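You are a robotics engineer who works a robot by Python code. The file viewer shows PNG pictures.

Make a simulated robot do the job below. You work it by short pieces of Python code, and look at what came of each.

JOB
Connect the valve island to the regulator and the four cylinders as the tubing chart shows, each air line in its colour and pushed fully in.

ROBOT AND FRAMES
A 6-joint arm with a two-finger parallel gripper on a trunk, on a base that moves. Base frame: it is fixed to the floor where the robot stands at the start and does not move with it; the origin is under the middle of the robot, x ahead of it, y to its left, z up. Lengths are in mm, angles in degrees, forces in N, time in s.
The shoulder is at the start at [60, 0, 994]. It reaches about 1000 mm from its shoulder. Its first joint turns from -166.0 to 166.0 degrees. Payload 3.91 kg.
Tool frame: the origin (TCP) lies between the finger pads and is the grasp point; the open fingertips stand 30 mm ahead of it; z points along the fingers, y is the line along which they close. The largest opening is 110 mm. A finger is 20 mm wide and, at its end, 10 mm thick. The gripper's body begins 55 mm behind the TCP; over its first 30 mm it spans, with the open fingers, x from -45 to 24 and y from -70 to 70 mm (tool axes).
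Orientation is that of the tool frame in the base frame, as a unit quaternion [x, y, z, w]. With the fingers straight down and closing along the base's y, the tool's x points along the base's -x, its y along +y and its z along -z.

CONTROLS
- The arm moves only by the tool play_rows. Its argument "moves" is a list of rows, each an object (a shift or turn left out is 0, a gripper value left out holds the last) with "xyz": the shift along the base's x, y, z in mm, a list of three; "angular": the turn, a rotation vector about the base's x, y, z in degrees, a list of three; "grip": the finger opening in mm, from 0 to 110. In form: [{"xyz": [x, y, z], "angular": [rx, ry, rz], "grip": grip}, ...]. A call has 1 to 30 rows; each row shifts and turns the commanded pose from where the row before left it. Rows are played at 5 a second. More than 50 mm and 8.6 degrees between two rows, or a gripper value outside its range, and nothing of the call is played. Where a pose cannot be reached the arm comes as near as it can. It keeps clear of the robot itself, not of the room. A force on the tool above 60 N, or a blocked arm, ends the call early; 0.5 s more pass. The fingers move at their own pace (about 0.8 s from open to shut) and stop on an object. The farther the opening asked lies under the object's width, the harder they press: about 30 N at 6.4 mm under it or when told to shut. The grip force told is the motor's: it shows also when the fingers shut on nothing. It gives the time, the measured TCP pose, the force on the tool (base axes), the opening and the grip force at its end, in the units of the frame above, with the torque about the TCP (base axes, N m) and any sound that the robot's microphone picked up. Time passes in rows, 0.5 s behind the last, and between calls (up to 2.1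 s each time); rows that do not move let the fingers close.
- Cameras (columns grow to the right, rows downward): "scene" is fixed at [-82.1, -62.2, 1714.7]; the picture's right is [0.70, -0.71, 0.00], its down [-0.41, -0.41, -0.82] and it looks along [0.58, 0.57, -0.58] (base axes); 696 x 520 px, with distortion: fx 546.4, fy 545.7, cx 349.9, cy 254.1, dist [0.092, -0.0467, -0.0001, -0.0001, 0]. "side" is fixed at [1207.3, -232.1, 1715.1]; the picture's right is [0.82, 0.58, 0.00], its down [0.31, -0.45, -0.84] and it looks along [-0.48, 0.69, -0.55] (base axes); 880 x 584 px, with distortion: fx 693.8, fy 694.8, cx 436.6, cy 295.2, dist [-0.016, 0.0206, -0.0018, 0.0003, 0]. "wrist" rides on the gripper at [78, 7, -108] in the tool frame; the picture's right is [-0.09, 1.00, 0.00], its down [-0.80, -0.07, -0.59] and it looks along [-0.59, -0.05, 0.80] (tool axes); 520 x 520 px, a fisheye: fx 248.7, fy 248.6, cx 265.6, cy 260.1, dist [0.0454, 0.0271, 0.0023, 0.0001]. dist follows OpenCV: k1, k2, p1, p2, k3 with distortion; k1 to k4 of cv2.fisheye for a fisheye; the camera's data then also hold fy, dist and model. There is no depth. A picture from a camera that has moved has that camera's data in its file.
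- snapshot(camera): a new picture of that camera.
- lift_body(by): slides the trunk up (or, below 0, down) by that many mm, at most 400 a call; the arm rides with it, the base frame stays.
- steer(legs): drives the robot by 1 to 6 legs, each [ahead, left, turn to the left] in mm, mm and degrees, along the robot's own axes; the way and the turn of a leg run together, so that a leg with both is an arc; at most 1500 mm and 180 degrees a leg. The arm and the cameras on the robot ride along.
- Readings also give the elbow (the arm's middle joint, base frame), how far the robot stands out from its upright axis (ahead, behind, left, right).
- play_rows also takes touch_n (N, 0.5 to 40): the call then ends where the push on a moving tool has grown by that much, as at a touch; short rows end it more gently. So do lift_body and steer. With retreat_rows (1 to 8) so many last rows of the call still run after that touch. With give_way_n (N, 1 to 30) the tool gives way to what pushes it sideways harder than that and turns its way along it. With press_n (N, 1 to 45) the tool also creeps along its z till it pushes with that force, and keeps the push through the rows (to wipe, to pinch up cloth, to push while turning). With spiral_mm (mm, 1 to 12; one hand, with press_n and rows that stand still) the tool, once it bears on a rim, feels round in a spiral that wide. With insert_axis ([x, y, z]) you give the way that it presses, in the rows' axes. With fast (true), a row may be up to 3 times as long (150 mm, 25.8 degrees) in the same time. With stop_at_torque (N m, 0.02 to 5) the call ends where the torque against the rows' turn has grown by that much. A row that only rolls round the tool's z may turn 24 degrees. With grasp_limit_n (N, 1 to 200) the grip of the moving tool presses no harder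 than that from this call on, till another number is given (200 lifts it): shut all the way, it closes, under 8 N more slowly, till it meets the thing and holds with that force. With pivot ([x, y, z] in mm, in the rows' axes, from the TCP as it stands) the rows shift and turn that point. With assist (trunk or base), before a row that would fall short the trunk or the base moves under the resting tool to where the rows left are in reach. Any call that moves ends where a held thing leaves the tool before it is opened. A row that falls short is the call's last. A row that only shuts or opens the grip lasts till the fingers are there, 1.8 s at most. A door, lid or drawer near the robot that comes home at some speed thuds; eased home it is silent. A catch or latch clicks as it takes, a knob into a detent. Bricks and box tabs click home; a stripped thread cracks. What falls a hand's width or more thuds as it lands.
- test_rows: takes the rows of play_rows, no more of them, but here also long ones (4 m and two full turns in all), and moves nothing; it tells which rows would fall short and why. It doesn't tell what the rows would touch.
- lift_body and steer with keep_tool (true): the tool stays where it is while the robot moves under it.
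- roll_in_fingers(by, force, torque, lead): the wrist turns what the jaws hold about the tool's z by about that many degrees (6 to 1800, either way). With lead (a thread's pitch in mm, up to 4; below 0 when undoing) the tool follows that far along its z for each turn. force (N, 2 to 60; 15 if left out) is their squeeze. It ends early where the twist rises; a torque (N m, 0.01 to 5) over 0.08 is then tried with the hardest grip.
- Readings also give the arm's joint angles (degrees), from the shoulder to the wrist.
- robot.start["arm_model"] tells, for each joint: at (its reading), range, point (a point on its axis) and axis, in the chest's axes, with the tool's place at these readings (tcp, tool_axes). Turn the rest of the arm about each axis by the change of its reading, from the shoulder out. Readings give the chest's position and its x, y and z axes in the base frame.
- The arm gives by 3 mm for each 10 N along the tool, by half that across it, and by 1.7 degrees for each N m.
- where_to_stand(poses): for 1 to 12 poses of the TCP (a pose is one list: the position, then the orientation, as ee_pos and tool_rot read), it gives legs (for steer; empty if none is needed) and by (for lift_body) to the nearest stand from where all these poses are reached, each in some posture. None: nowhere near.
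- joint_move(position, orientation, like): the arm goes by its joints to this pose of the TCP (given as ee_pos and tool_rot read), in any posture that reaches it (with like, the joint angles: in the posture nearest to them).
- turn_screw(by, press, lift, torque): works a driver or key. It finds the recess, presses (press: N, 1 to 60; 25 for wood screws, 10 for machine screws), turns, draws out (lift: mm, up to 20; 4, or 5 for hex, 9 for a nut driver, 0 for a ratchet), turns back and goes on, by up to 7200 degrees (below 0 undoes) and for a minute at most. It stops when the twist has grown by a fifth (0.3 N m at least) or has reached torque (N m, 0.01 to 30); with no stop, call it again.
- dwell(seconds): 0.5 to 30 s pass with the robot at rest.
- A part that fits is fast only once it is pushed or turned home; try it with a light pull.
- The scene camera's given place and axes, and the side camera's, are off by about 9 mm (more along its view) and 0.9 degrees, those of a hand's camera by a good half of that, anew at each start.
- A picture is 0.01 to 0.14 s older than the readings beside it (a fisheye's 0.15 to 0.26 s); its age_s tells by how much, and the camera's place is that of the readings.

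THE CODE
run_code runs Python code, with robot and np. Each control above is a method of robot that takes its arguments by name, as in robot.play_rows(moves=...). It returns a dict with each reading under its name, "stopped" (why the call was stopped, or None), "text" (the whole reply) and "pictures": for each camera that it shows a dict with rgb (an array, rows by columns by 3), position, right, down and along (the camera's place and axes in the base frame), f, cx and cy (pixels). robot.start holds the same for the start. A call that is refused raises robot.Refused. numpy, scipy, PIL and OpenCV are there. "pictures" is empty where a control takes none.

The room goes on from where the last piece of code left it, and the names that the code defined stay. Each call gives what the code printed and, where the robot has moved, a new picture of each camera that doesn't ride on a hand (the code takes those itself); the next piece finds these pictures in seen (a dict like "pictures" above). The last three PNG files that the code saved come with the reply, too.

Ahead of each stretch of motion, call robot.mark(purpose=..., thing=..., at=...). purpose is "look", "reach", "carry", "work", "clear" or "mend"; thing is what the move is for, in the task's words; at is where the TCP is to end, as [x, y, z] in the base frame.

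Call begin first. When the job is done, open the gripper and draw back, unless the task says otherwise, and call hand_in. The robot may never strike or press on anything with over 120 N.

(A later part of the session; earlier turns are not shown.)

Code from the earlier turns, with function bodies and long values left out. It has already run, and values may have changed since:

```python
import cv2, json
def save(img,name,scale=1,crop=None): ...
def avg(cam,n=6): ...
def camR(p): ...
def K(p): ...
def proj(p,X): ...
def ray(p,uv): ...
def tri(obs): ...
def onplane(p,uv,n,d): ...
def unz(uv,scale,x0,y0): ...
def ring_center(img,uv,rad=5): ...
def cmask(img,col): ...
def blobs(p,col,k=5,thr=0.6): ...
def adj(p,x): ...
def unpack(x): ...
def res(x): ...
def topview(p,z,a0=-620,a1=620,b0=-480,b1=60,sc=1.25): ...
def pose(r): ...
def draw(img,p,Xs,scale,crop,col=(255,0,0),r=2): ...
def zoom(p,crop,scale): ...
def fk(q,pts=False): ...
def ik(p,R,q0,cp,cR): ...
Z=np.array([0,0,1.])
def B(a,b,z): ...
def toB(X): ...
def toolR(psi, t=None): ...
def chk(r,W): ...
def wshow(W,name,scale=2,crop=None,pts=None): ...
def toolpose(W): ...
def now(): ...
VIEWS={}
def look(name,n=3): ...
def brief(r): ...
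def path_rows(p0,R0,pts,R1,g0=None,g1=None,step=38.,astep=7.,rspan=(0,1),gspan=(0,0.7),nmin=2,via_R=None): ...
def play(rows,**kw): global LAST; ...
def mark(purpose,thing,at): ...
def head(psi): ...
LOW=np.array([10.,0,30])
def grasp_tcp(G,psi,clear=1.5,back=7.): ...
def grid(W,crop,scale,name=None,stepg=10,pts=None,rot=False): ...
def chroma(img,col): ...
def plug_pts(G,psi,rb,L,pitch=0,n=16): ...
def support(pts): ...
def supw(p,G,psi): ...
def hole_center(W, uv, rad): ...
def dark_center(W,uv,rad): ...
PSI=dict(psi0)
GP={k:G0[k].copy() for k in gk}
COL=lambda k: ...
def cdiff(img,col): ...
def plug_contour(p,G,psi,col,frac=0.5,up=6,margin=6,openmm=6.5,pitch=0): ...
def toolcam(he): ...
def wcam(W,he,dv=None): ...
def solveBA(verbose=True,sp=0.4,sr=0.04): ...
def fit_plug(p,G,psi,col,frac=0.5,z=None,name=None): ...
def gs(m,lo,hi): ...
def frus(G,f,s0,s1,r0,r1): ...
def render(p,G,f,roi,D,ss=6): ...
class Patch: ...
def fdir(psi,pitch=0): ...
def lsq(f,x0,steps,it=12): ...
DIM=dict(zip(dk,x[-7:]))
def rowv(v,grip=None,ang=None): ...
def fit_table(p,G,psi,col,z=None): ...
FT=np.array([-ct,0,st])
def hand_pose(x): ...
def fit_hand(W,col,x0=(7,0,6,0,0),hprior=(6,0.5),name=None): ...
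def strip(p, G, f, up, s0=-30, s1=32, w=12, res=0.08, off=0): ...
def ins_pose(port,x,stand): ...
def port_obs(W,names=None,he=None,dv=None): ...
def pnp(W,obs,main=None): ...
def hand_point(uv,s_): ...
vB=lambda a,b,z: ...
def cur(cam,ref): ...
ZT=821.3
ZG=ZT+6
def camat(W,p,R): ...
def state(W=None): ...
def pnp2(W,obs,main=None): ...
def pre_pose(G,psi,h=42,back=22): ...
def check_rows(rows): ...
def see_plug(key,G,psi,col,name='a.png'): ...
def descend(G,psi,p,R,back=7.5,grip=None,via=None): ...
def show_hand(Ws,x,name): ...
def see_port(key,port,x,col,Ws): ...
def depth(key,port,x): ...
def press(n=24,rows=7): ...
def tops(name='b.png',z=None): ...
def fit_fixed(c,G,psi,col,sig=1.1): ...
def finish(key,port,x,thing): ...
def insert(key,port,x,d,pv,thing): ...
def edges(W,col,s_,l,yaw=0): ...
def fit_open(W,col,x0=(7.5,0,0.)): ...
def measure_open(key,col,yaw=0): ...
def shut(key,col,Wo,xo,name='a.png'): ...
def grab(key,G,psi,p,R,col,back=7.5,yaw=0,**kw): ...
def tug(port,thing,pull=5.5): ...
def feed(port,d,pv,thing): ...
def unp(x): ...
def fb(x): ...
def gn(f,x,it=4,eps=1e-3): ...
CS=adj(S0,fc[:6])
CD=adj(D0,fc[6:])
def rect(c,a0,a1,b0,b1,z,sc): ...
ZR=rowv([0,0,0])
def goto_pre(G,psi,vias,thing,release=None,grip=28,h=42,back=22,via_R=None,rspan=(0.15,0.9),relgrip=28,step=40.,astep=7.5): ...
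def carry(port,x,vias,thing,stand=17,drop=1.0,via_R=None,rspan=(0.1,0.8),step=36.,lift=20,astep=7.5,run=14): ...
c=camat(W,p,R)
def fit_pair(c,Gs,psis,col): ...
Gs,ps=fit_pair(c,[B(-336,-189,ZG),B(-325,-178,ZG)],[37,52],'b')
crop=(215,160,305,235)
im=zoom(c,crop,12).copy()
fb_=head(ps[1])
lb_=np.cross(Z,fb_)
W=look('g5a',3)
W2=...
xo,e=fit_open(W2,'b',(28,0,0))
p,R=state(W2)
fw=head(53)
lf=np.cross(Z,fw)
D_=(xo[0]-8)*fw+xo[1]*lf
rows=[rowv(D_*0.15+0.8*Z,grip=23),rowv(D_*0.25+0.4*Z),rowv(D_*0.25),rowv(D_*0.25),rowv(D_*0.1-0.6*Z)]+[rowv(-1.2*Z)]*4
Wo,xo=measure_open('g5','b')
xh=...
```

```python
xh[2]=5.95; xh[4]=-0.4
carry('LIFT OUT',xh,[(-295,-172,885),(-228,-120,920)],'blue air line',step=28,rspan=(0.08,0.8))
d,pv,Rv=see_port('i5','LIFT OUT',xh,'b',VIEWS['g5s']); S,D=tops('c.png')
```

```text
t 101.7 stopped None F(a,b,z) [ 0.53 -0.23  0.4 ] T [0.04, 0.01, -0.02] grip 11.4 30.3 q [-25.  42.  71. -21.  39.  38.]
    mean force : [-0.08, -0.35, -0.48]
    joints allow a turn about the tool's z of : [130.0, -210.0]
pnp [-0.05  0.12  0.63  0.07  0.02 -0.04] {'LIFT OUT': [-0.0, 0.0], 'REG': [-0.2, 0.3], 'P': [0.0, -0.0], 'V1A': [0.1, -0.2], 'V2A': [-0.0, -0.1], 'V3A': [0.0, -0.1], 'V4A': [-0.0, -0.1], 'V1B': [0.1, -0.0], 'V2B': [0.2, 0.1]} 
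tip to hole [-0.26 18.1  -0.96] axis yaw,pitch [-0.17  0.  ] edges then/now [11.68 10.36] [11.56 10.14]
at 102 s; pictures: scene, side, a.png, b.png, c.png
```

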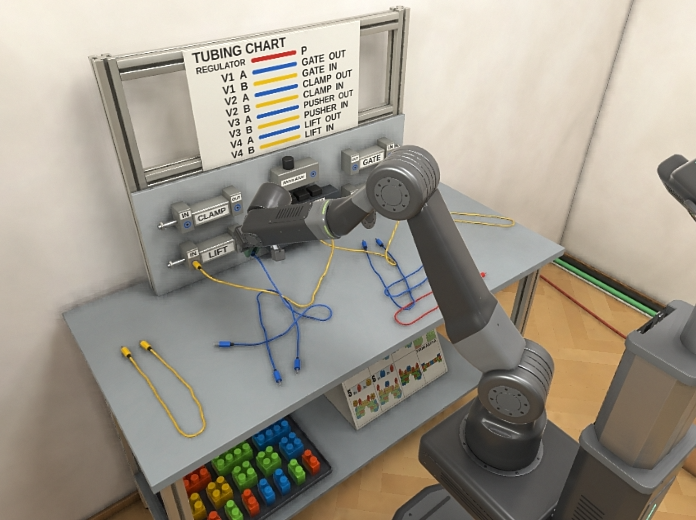

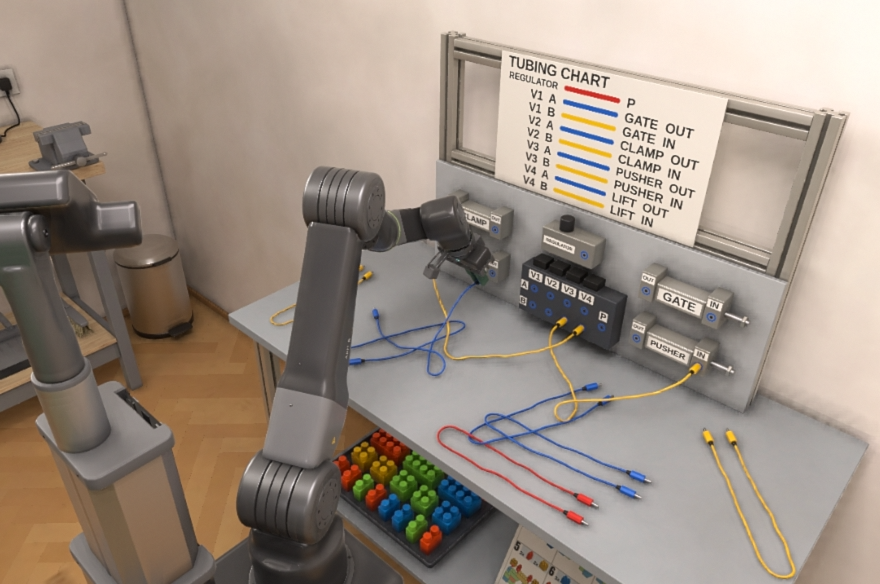

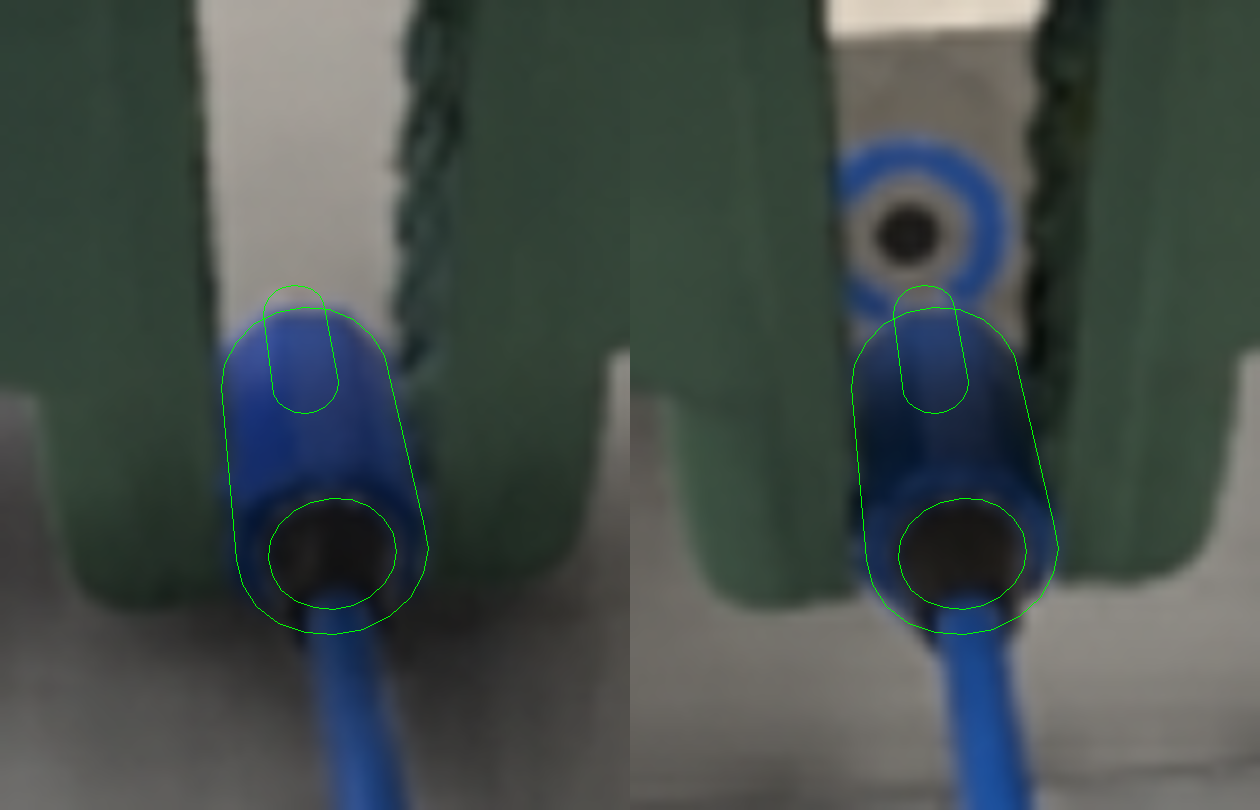

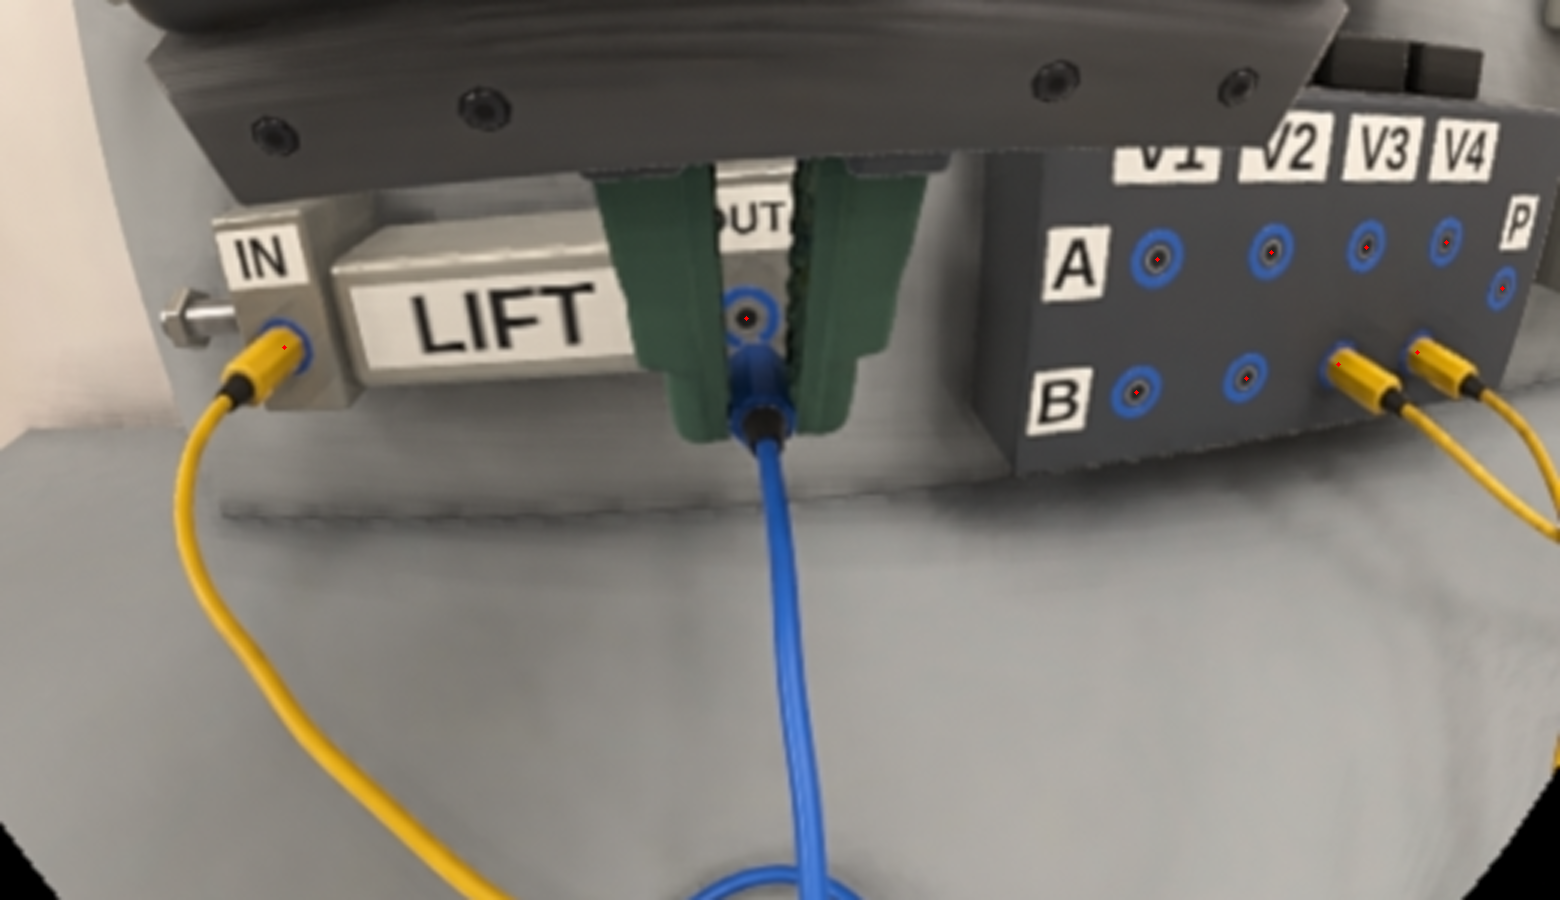

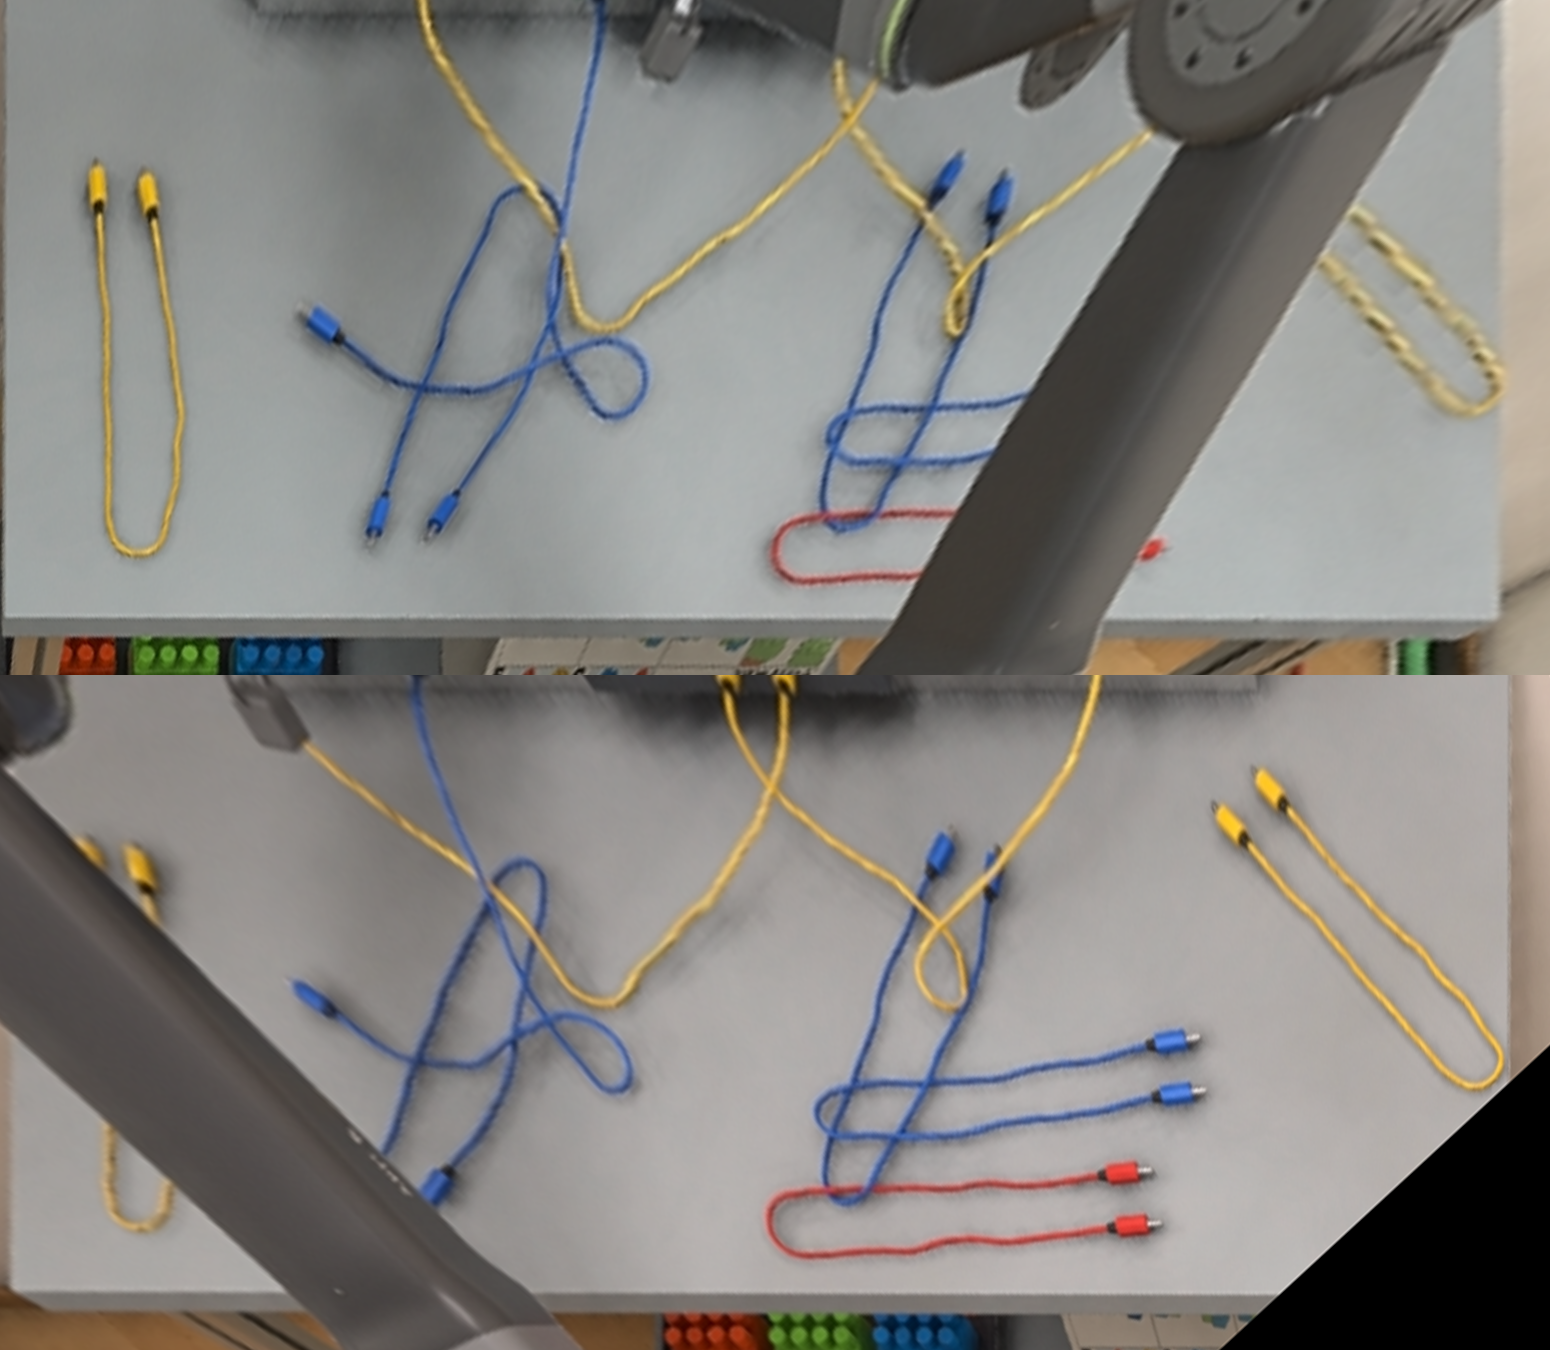

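```python
print(insert('i5','LIFT OUT',xh,d+[0,0,0.2],pv,'blue air line'))
S,D=tops('b.png'); G,psi,e=fit_fixed(S,B(-363,-199,ZG),52,'b'); print(toB(G),psi,e); G2,psi2,e=fit_fixed(D,B(-363,-199,ZG),52,'b'); print(toB(G2),psi2,e)
```

```text
t 104.3 stopped stopped in row 10: the force on the tool changed by as much as was asked; the commanded pose now lies on the row's line, as far along as the tool got F(a,b,z) [-0.57  1.24  0.3 ] T [0.04, 0.03, 0.03] grip 11.4 30.4 q [-24.  45.  65. -20.  41.  36.]
    joints allow a turn about the tool's z of : [130.0, -210.0]
    stopped in row 10 : the force on the tool changed by as much as was asked; the commanded pose now lies on the row's line, as far along as the tool got
   tip vs hole [ 0.29  7.28 -0.68] ['V1A', 'V2A', 'V3A', 'V4A', 'V1B', 'V2B']
t 106.0 stopped None F(a,b,z) [ -1.37 -21.86   2.9 ] T [-0.49, 0.06, 0.0] grip 11.4 30.1 q [-24.  46.  62. -18.  44.  34.]
    mean force : [-3.05, -13.8, 1.42]
    joints allow a turn about the tool's z of : [130.0, -200.0]
    heard : snap
   tip vs hole [ 0.35 12.37 -0.72] ['V1A', 'V2A', 'V3A', 'V4A', 'V1B', 'V2B']
t 107.1 stopped None F(a,b,z) [-1.61  5.34  0.7 ] T [0.13, 0.07, 0.07] grip 11.4 30.0 q [-24.  45.  65. -19.  41.  36.]
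    mean force : [-1.89, 5.22, -0.12]
    joints allow a turn about the tool's z of : [130.0, -200.0]
   tip vs hole [ 0.16 11.97 -0.24] ['V1A', 'V2A', 'V3A', 'V4A', 'V1B', 'V2B']
True
[-371.5  -206.98  827.3 ] 65.33902058807568 0.01888939492653844
[-370.75 -207.4   827.3 ] 66.87851146009372 0.0463654010251721
at 107 s; pictures: scene, side, a.png, b.png
```

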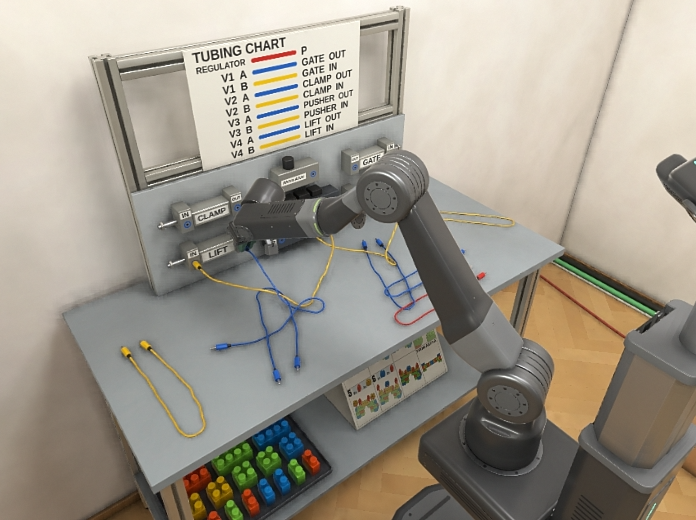

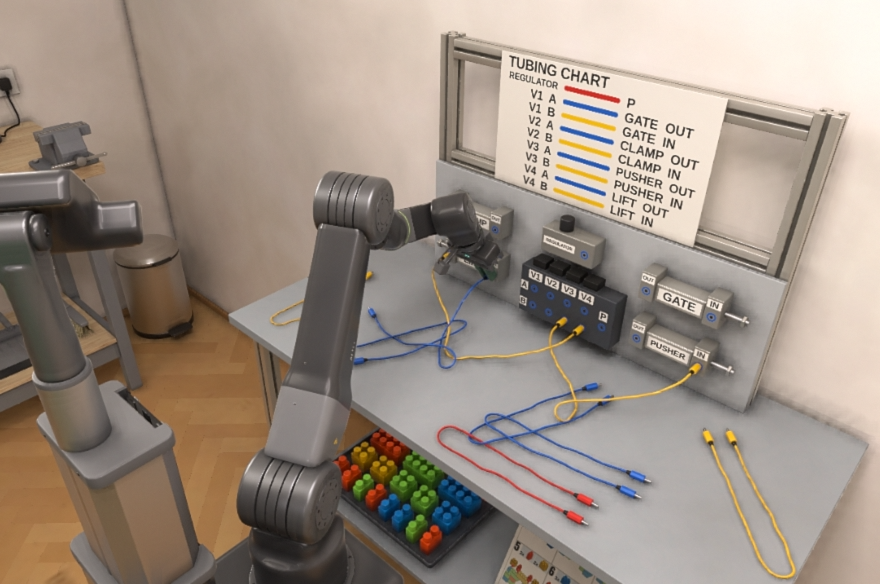

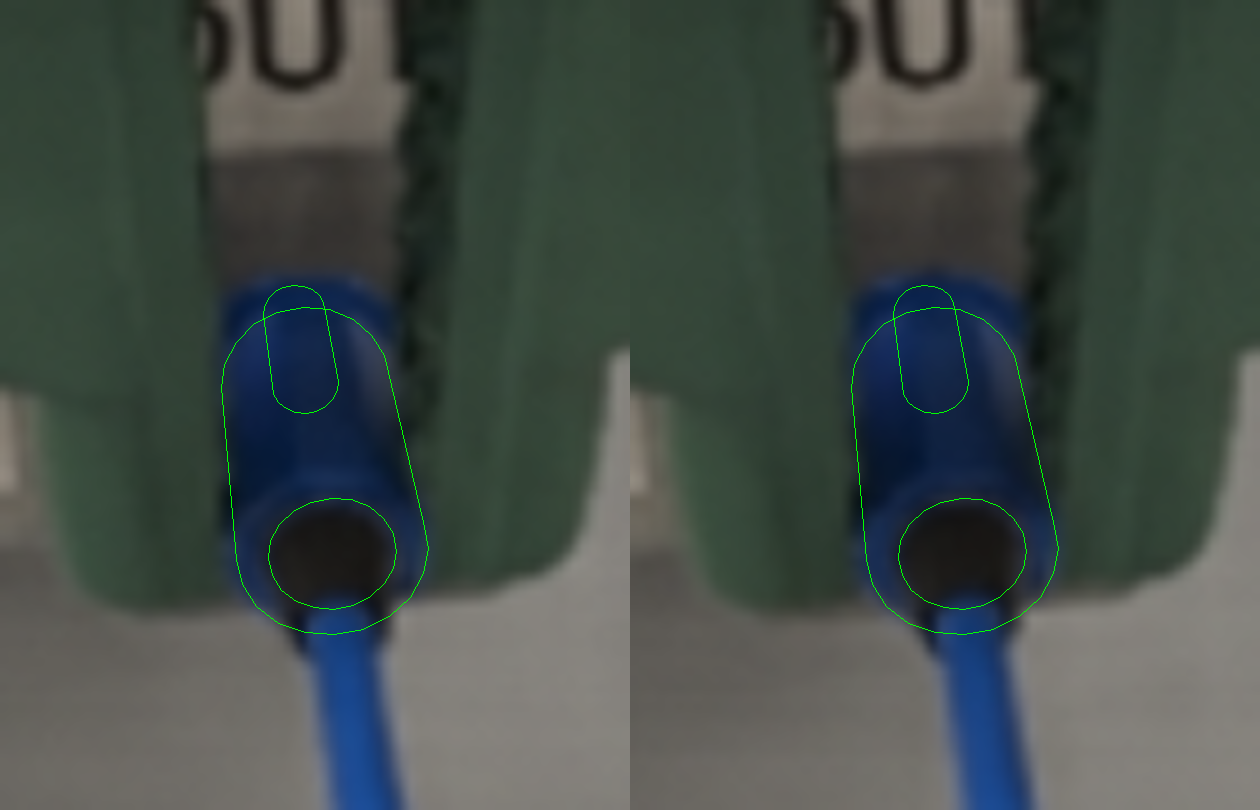

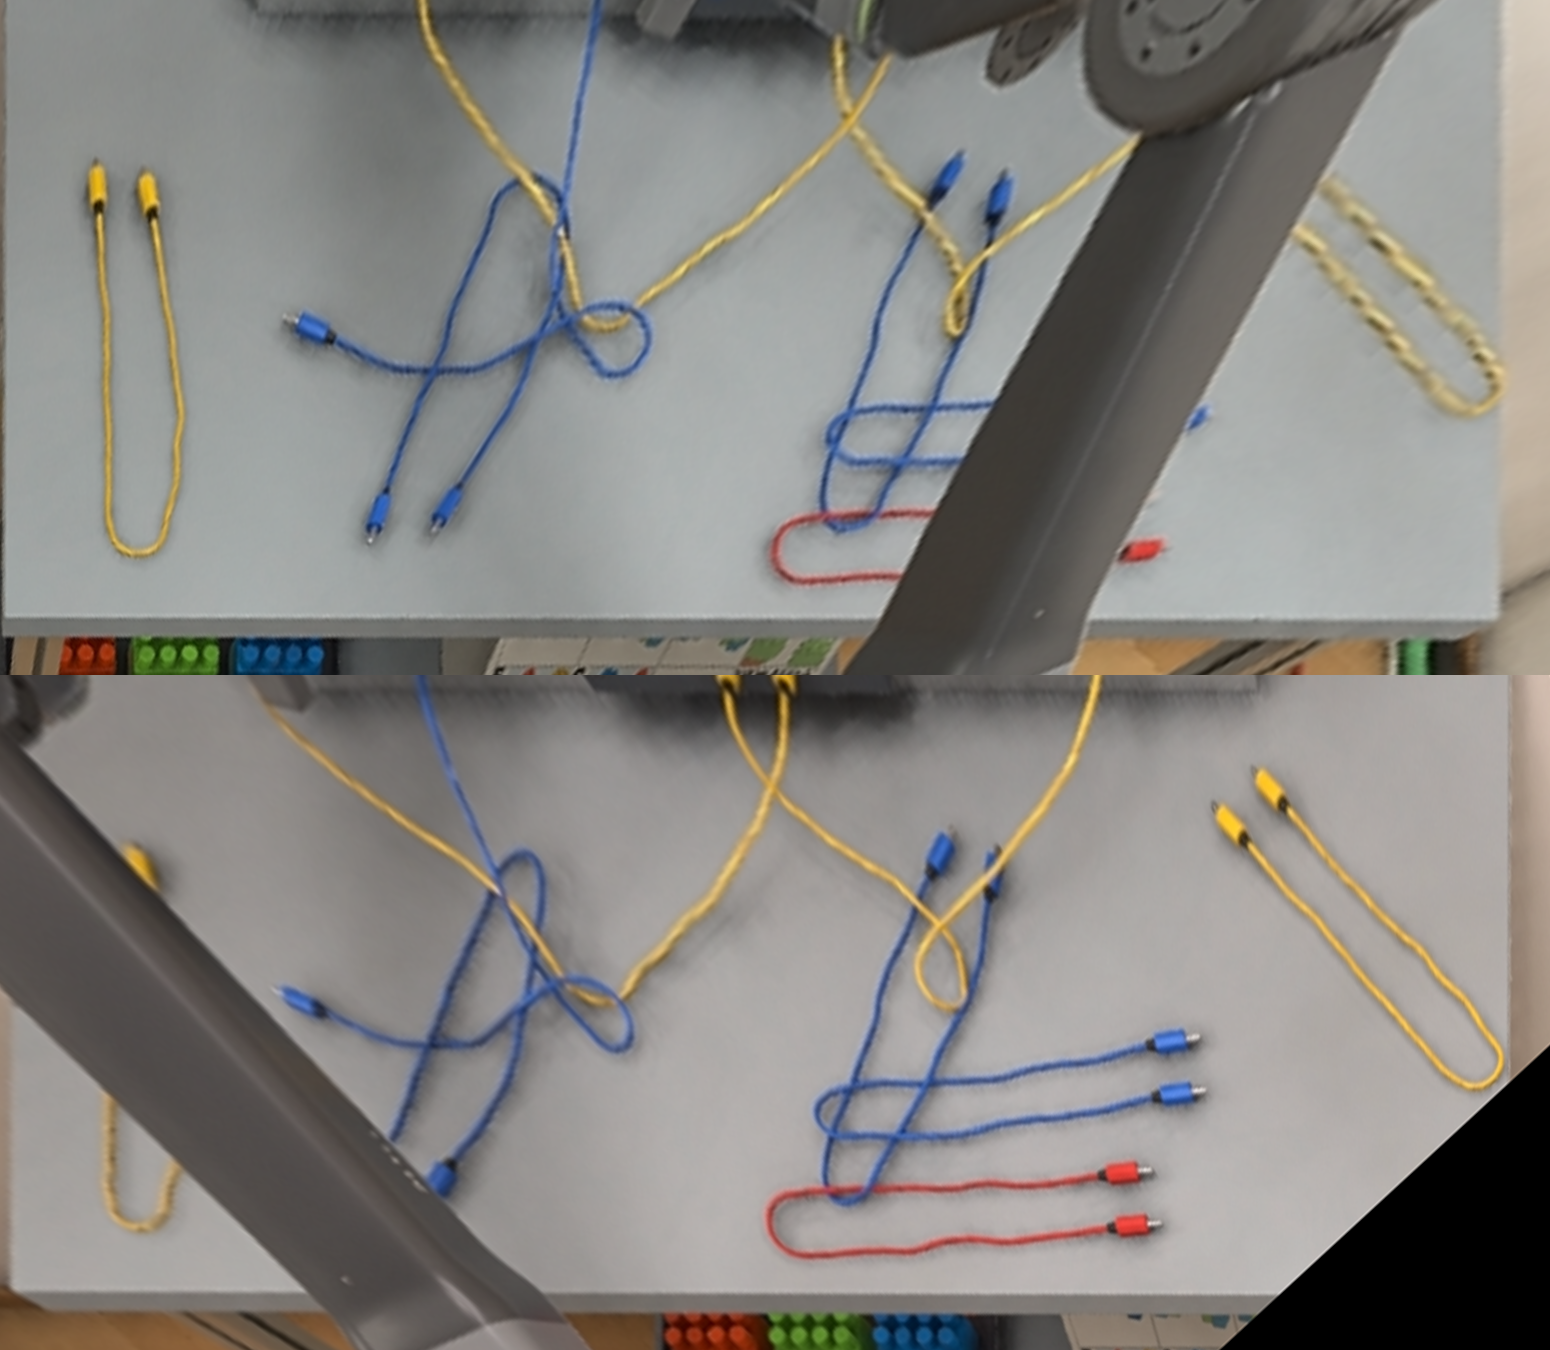

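```python
GP['B1a']=(G+G2)/2; PSI['B1a']=66
goto_pre(GP['B1a'],66,[(-255,-130,938)],'blue air line for V4 A',release='blue air line in LIFT OUT',step=32)
G,psi,p,R=see_plug('pre6',GP['B1a'],PSI['B1a'],'b'); wshow(VIEWS['pre6'],'b.png',3,(0,0,520,330))
S=cur(avg('scene',4),CS); D=cur(avg('side',4),CD); save(np.hstack([zoom(S,(235,260,355,390),6),zoom(D,(380,280,500,410),6)]),'c.png')
```

```text
t 108.5 stopped None F(a,b,z) [-0.28 -0.14 -0.2 ] T [0.01, 0.01, -0.01] grip 28.3 0.0 q [-24.  45.  65. -19.  41.  35.]
    mean force : [-0.07, 1.07, -0.01]
    joints allow a turn about the tool's z of : [130.0, -200.0]
t 111.7 stopped None F(a,b,z) [0.13 0.52 0.6 ] T [0.01, 0.02, 0.02] grip 28.3 0.1 q [-34.  36.  81.  26.  38. -48.]
    joints allow a turn about the tool's z of : [220.0, -120.0]
ports [] [0. 0. 0. 0. 0. 0.] plug [-370.39 -207.21  827.3 ] 66.5 err 0.037 moved [ 0.74 -0.02  0.  ]
at 112 s; pictures: scene, side, a.png, b.png, c.png
```

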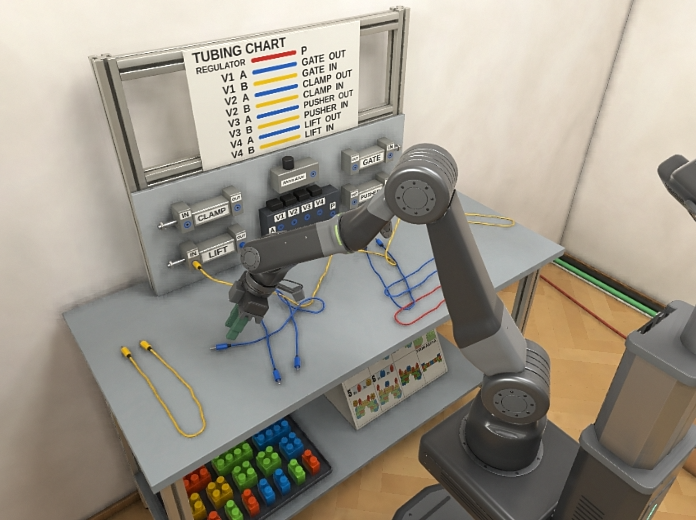

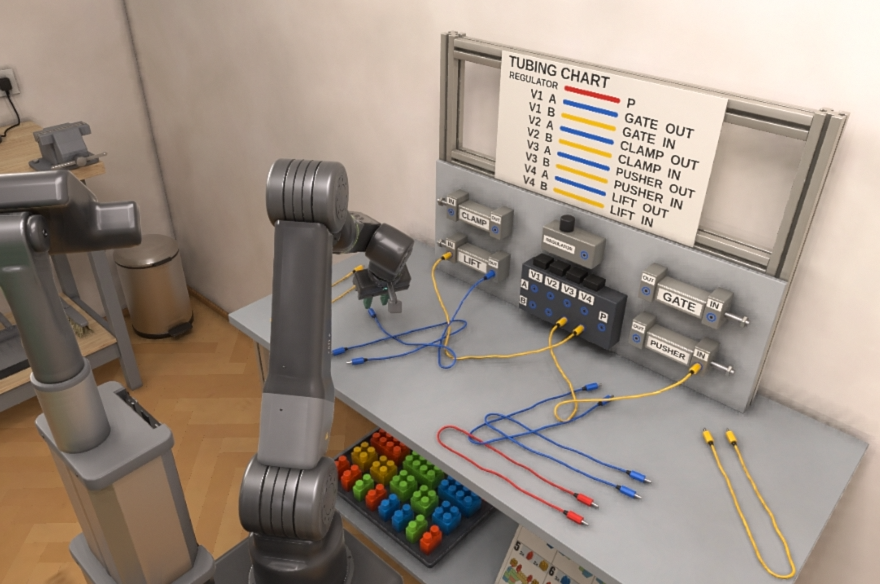

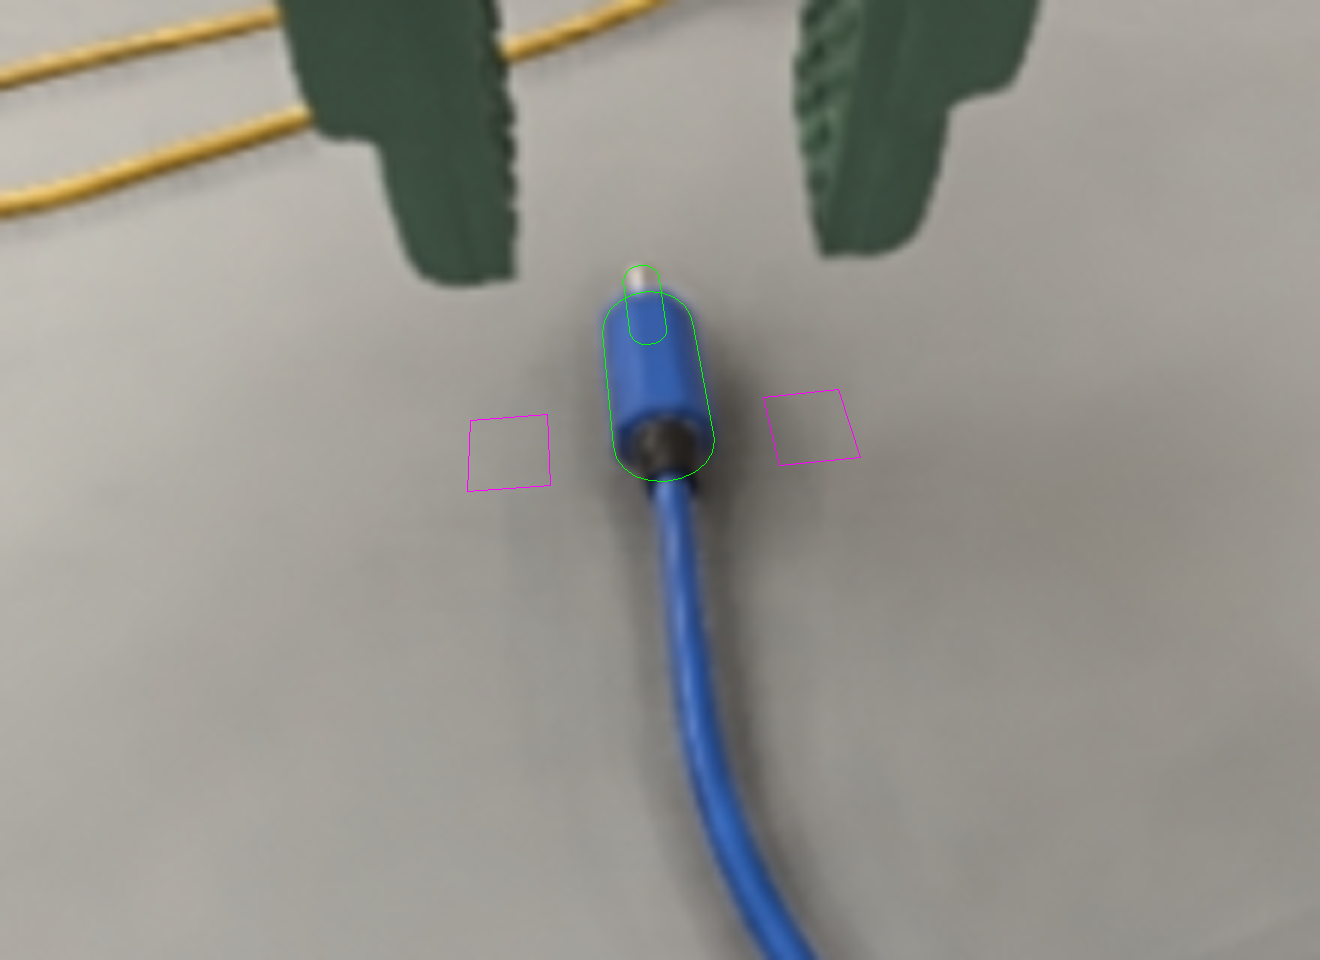

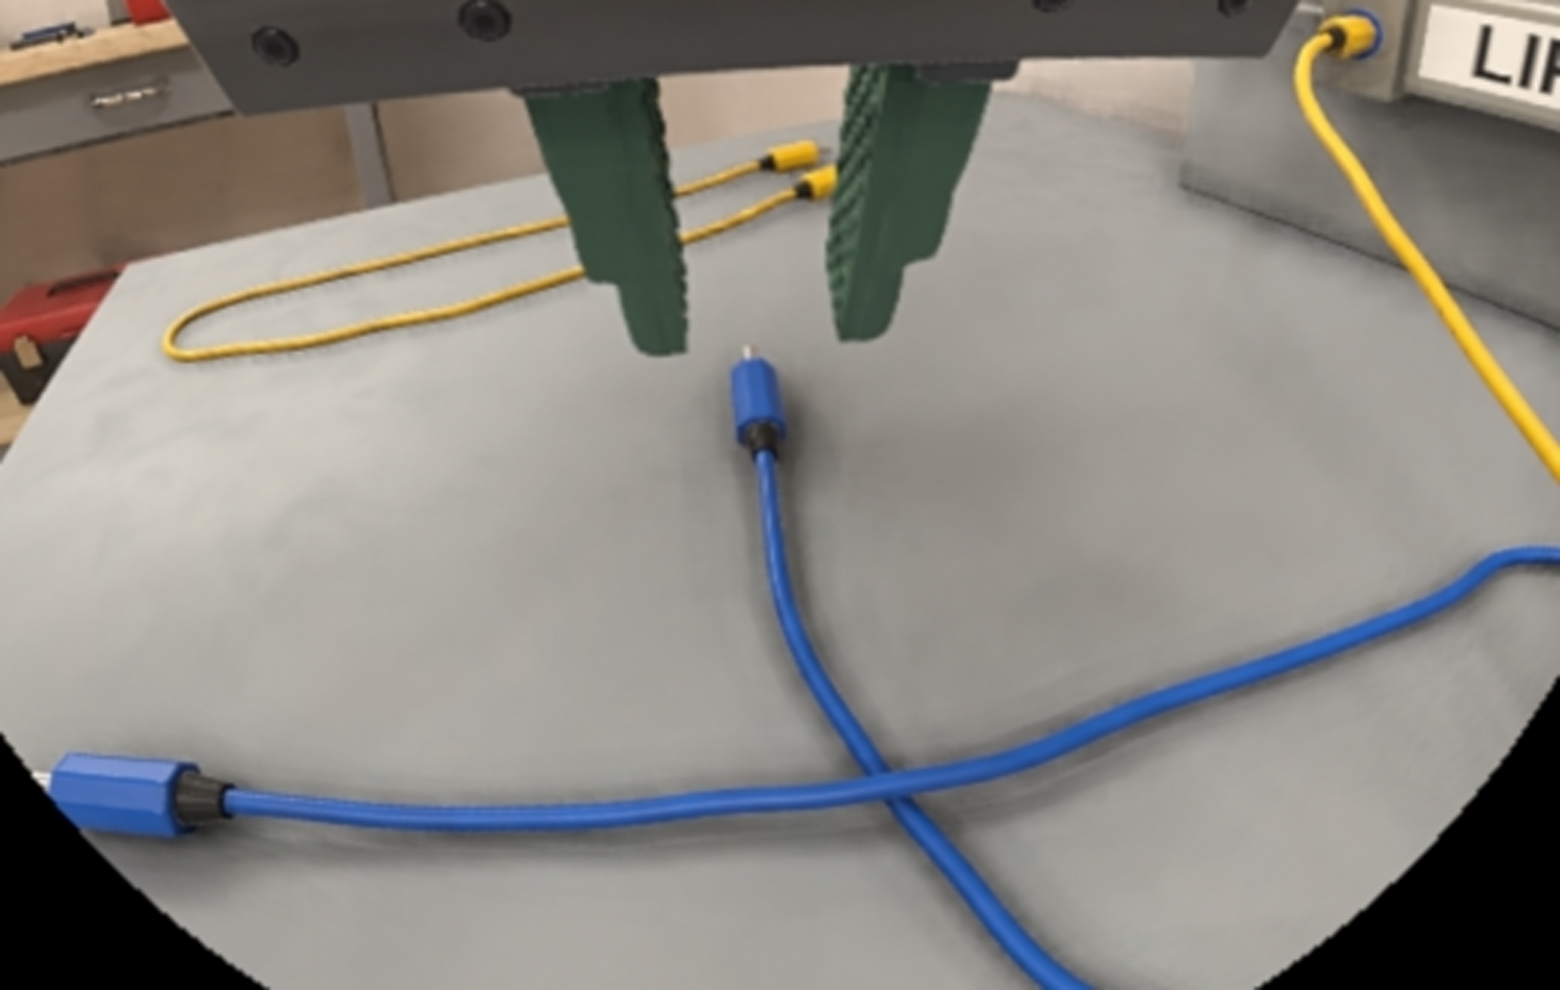

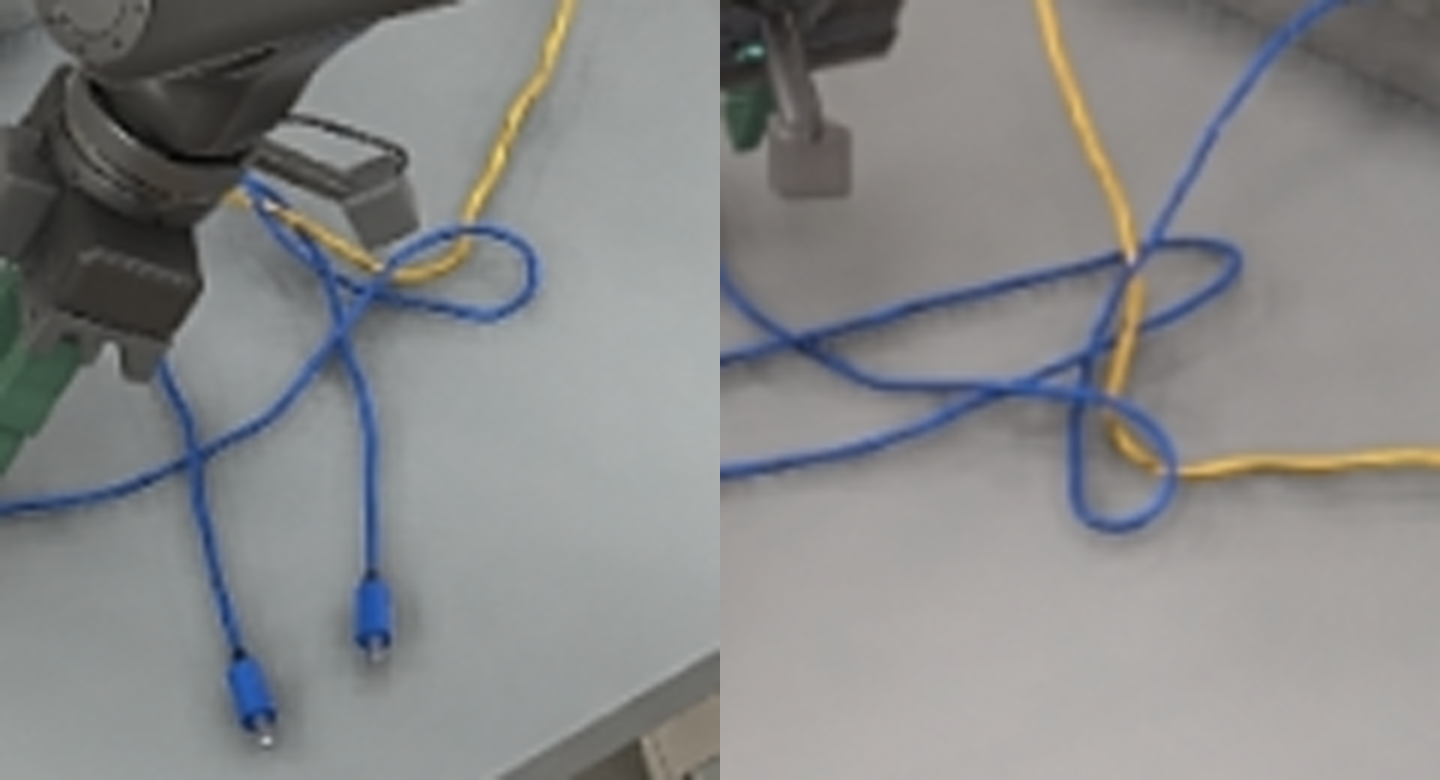

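```python
def shut(key,col,Wo,xo,name='a.png'):
    play([rowv([0,0,0],grip=0)]); Ws=look(key+'s',5)
    eo=edges(Wo,col,*xo); es=edges(Ws,col,xo[0],-0.2); d=(es-eo+es-[12.0,10.35])/2
    x=np.array([xo[0],-0.2,6.1+d.mean(),0.2,0.3+np.degrees((d[0]-d[1])/24)]); print('edges',eo,es,'in hand',x)
    show_hand([Wo,Ws],x,name); return x
xh=grab('g6',G,psi,p,R,'b')
if xh is not None:
    p,R=state(); Rm=toolR(22); off=-Rm@LOW
    mark('carry','blue air line to V4A',ins_pose('V4A',xh,-12)[0])
    rows=path_rows(p,R,[p+25*Z-4*(R@FT),B(-315,-205,965)+off,B(-205,-165,1040)+off],Rm,step=30,rspan=(0.1,1)); check_rows(rows); play(rows)
    S=cur(avg('scene',3),CS); D=cur(avg('side',3),CD); save(np.hstack([zoom(S,(200,220,370,400),4),zoom(D,(320,230,520,410),4)]),'b.png')
    wshow(look('m6',2),'c.png',3,(0,0,520,330))
```

```text
t 115.3 stopped stopped in row 11: the force on the tool changed by as much as was asked; the commanded pose now lies on the row's line, as far along as the tool got F(a,b,z) [-0.15  0.38  1.7 ] T [-0.02, 0.01, -0.03] grip 28.3 0.1 q [-35.  41.  80.  29.  35. -52.]
    joints allow a turn about the tool's z of : [220.0, -120.0]
    stopped in row 11 : the force on the tool changed by as much as was asked; the commanded pose now lies on the row's line, as far along as the tool got
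corner z 820.7 open fit s,l,yaw [10.29 -0.57  0.45] 0.061
t 116.1 stopped None F(a,b,z) [-0.13 -0.52  1.  ] T [-0.01, 0.01, 0.0] grip 11.6 29.8 q [-35.  41.  80.  29.  35. -52.]
    mean force : [0.3, -0.1, 0.48]
    joints allow a turn about the tool's z of : [220.0, -120.0]
edges [12.2  10.26] [12.76 10.15] in hand [10.29 -0.2   6.35  0.2   2.25]
t 119.6 stopped None F(a,b,z) [-0.53  0.94 -0.5 ] T [0.01, 0.0, -0.02] grip 11.6 30.1 q [-28.  21.  78.  -4.  49.   8.]
    joints allow a turn about the tool's z of : [160.0, -180.0]
at 120 s; pictures: scene, side, a.png, b.png, c.png
```

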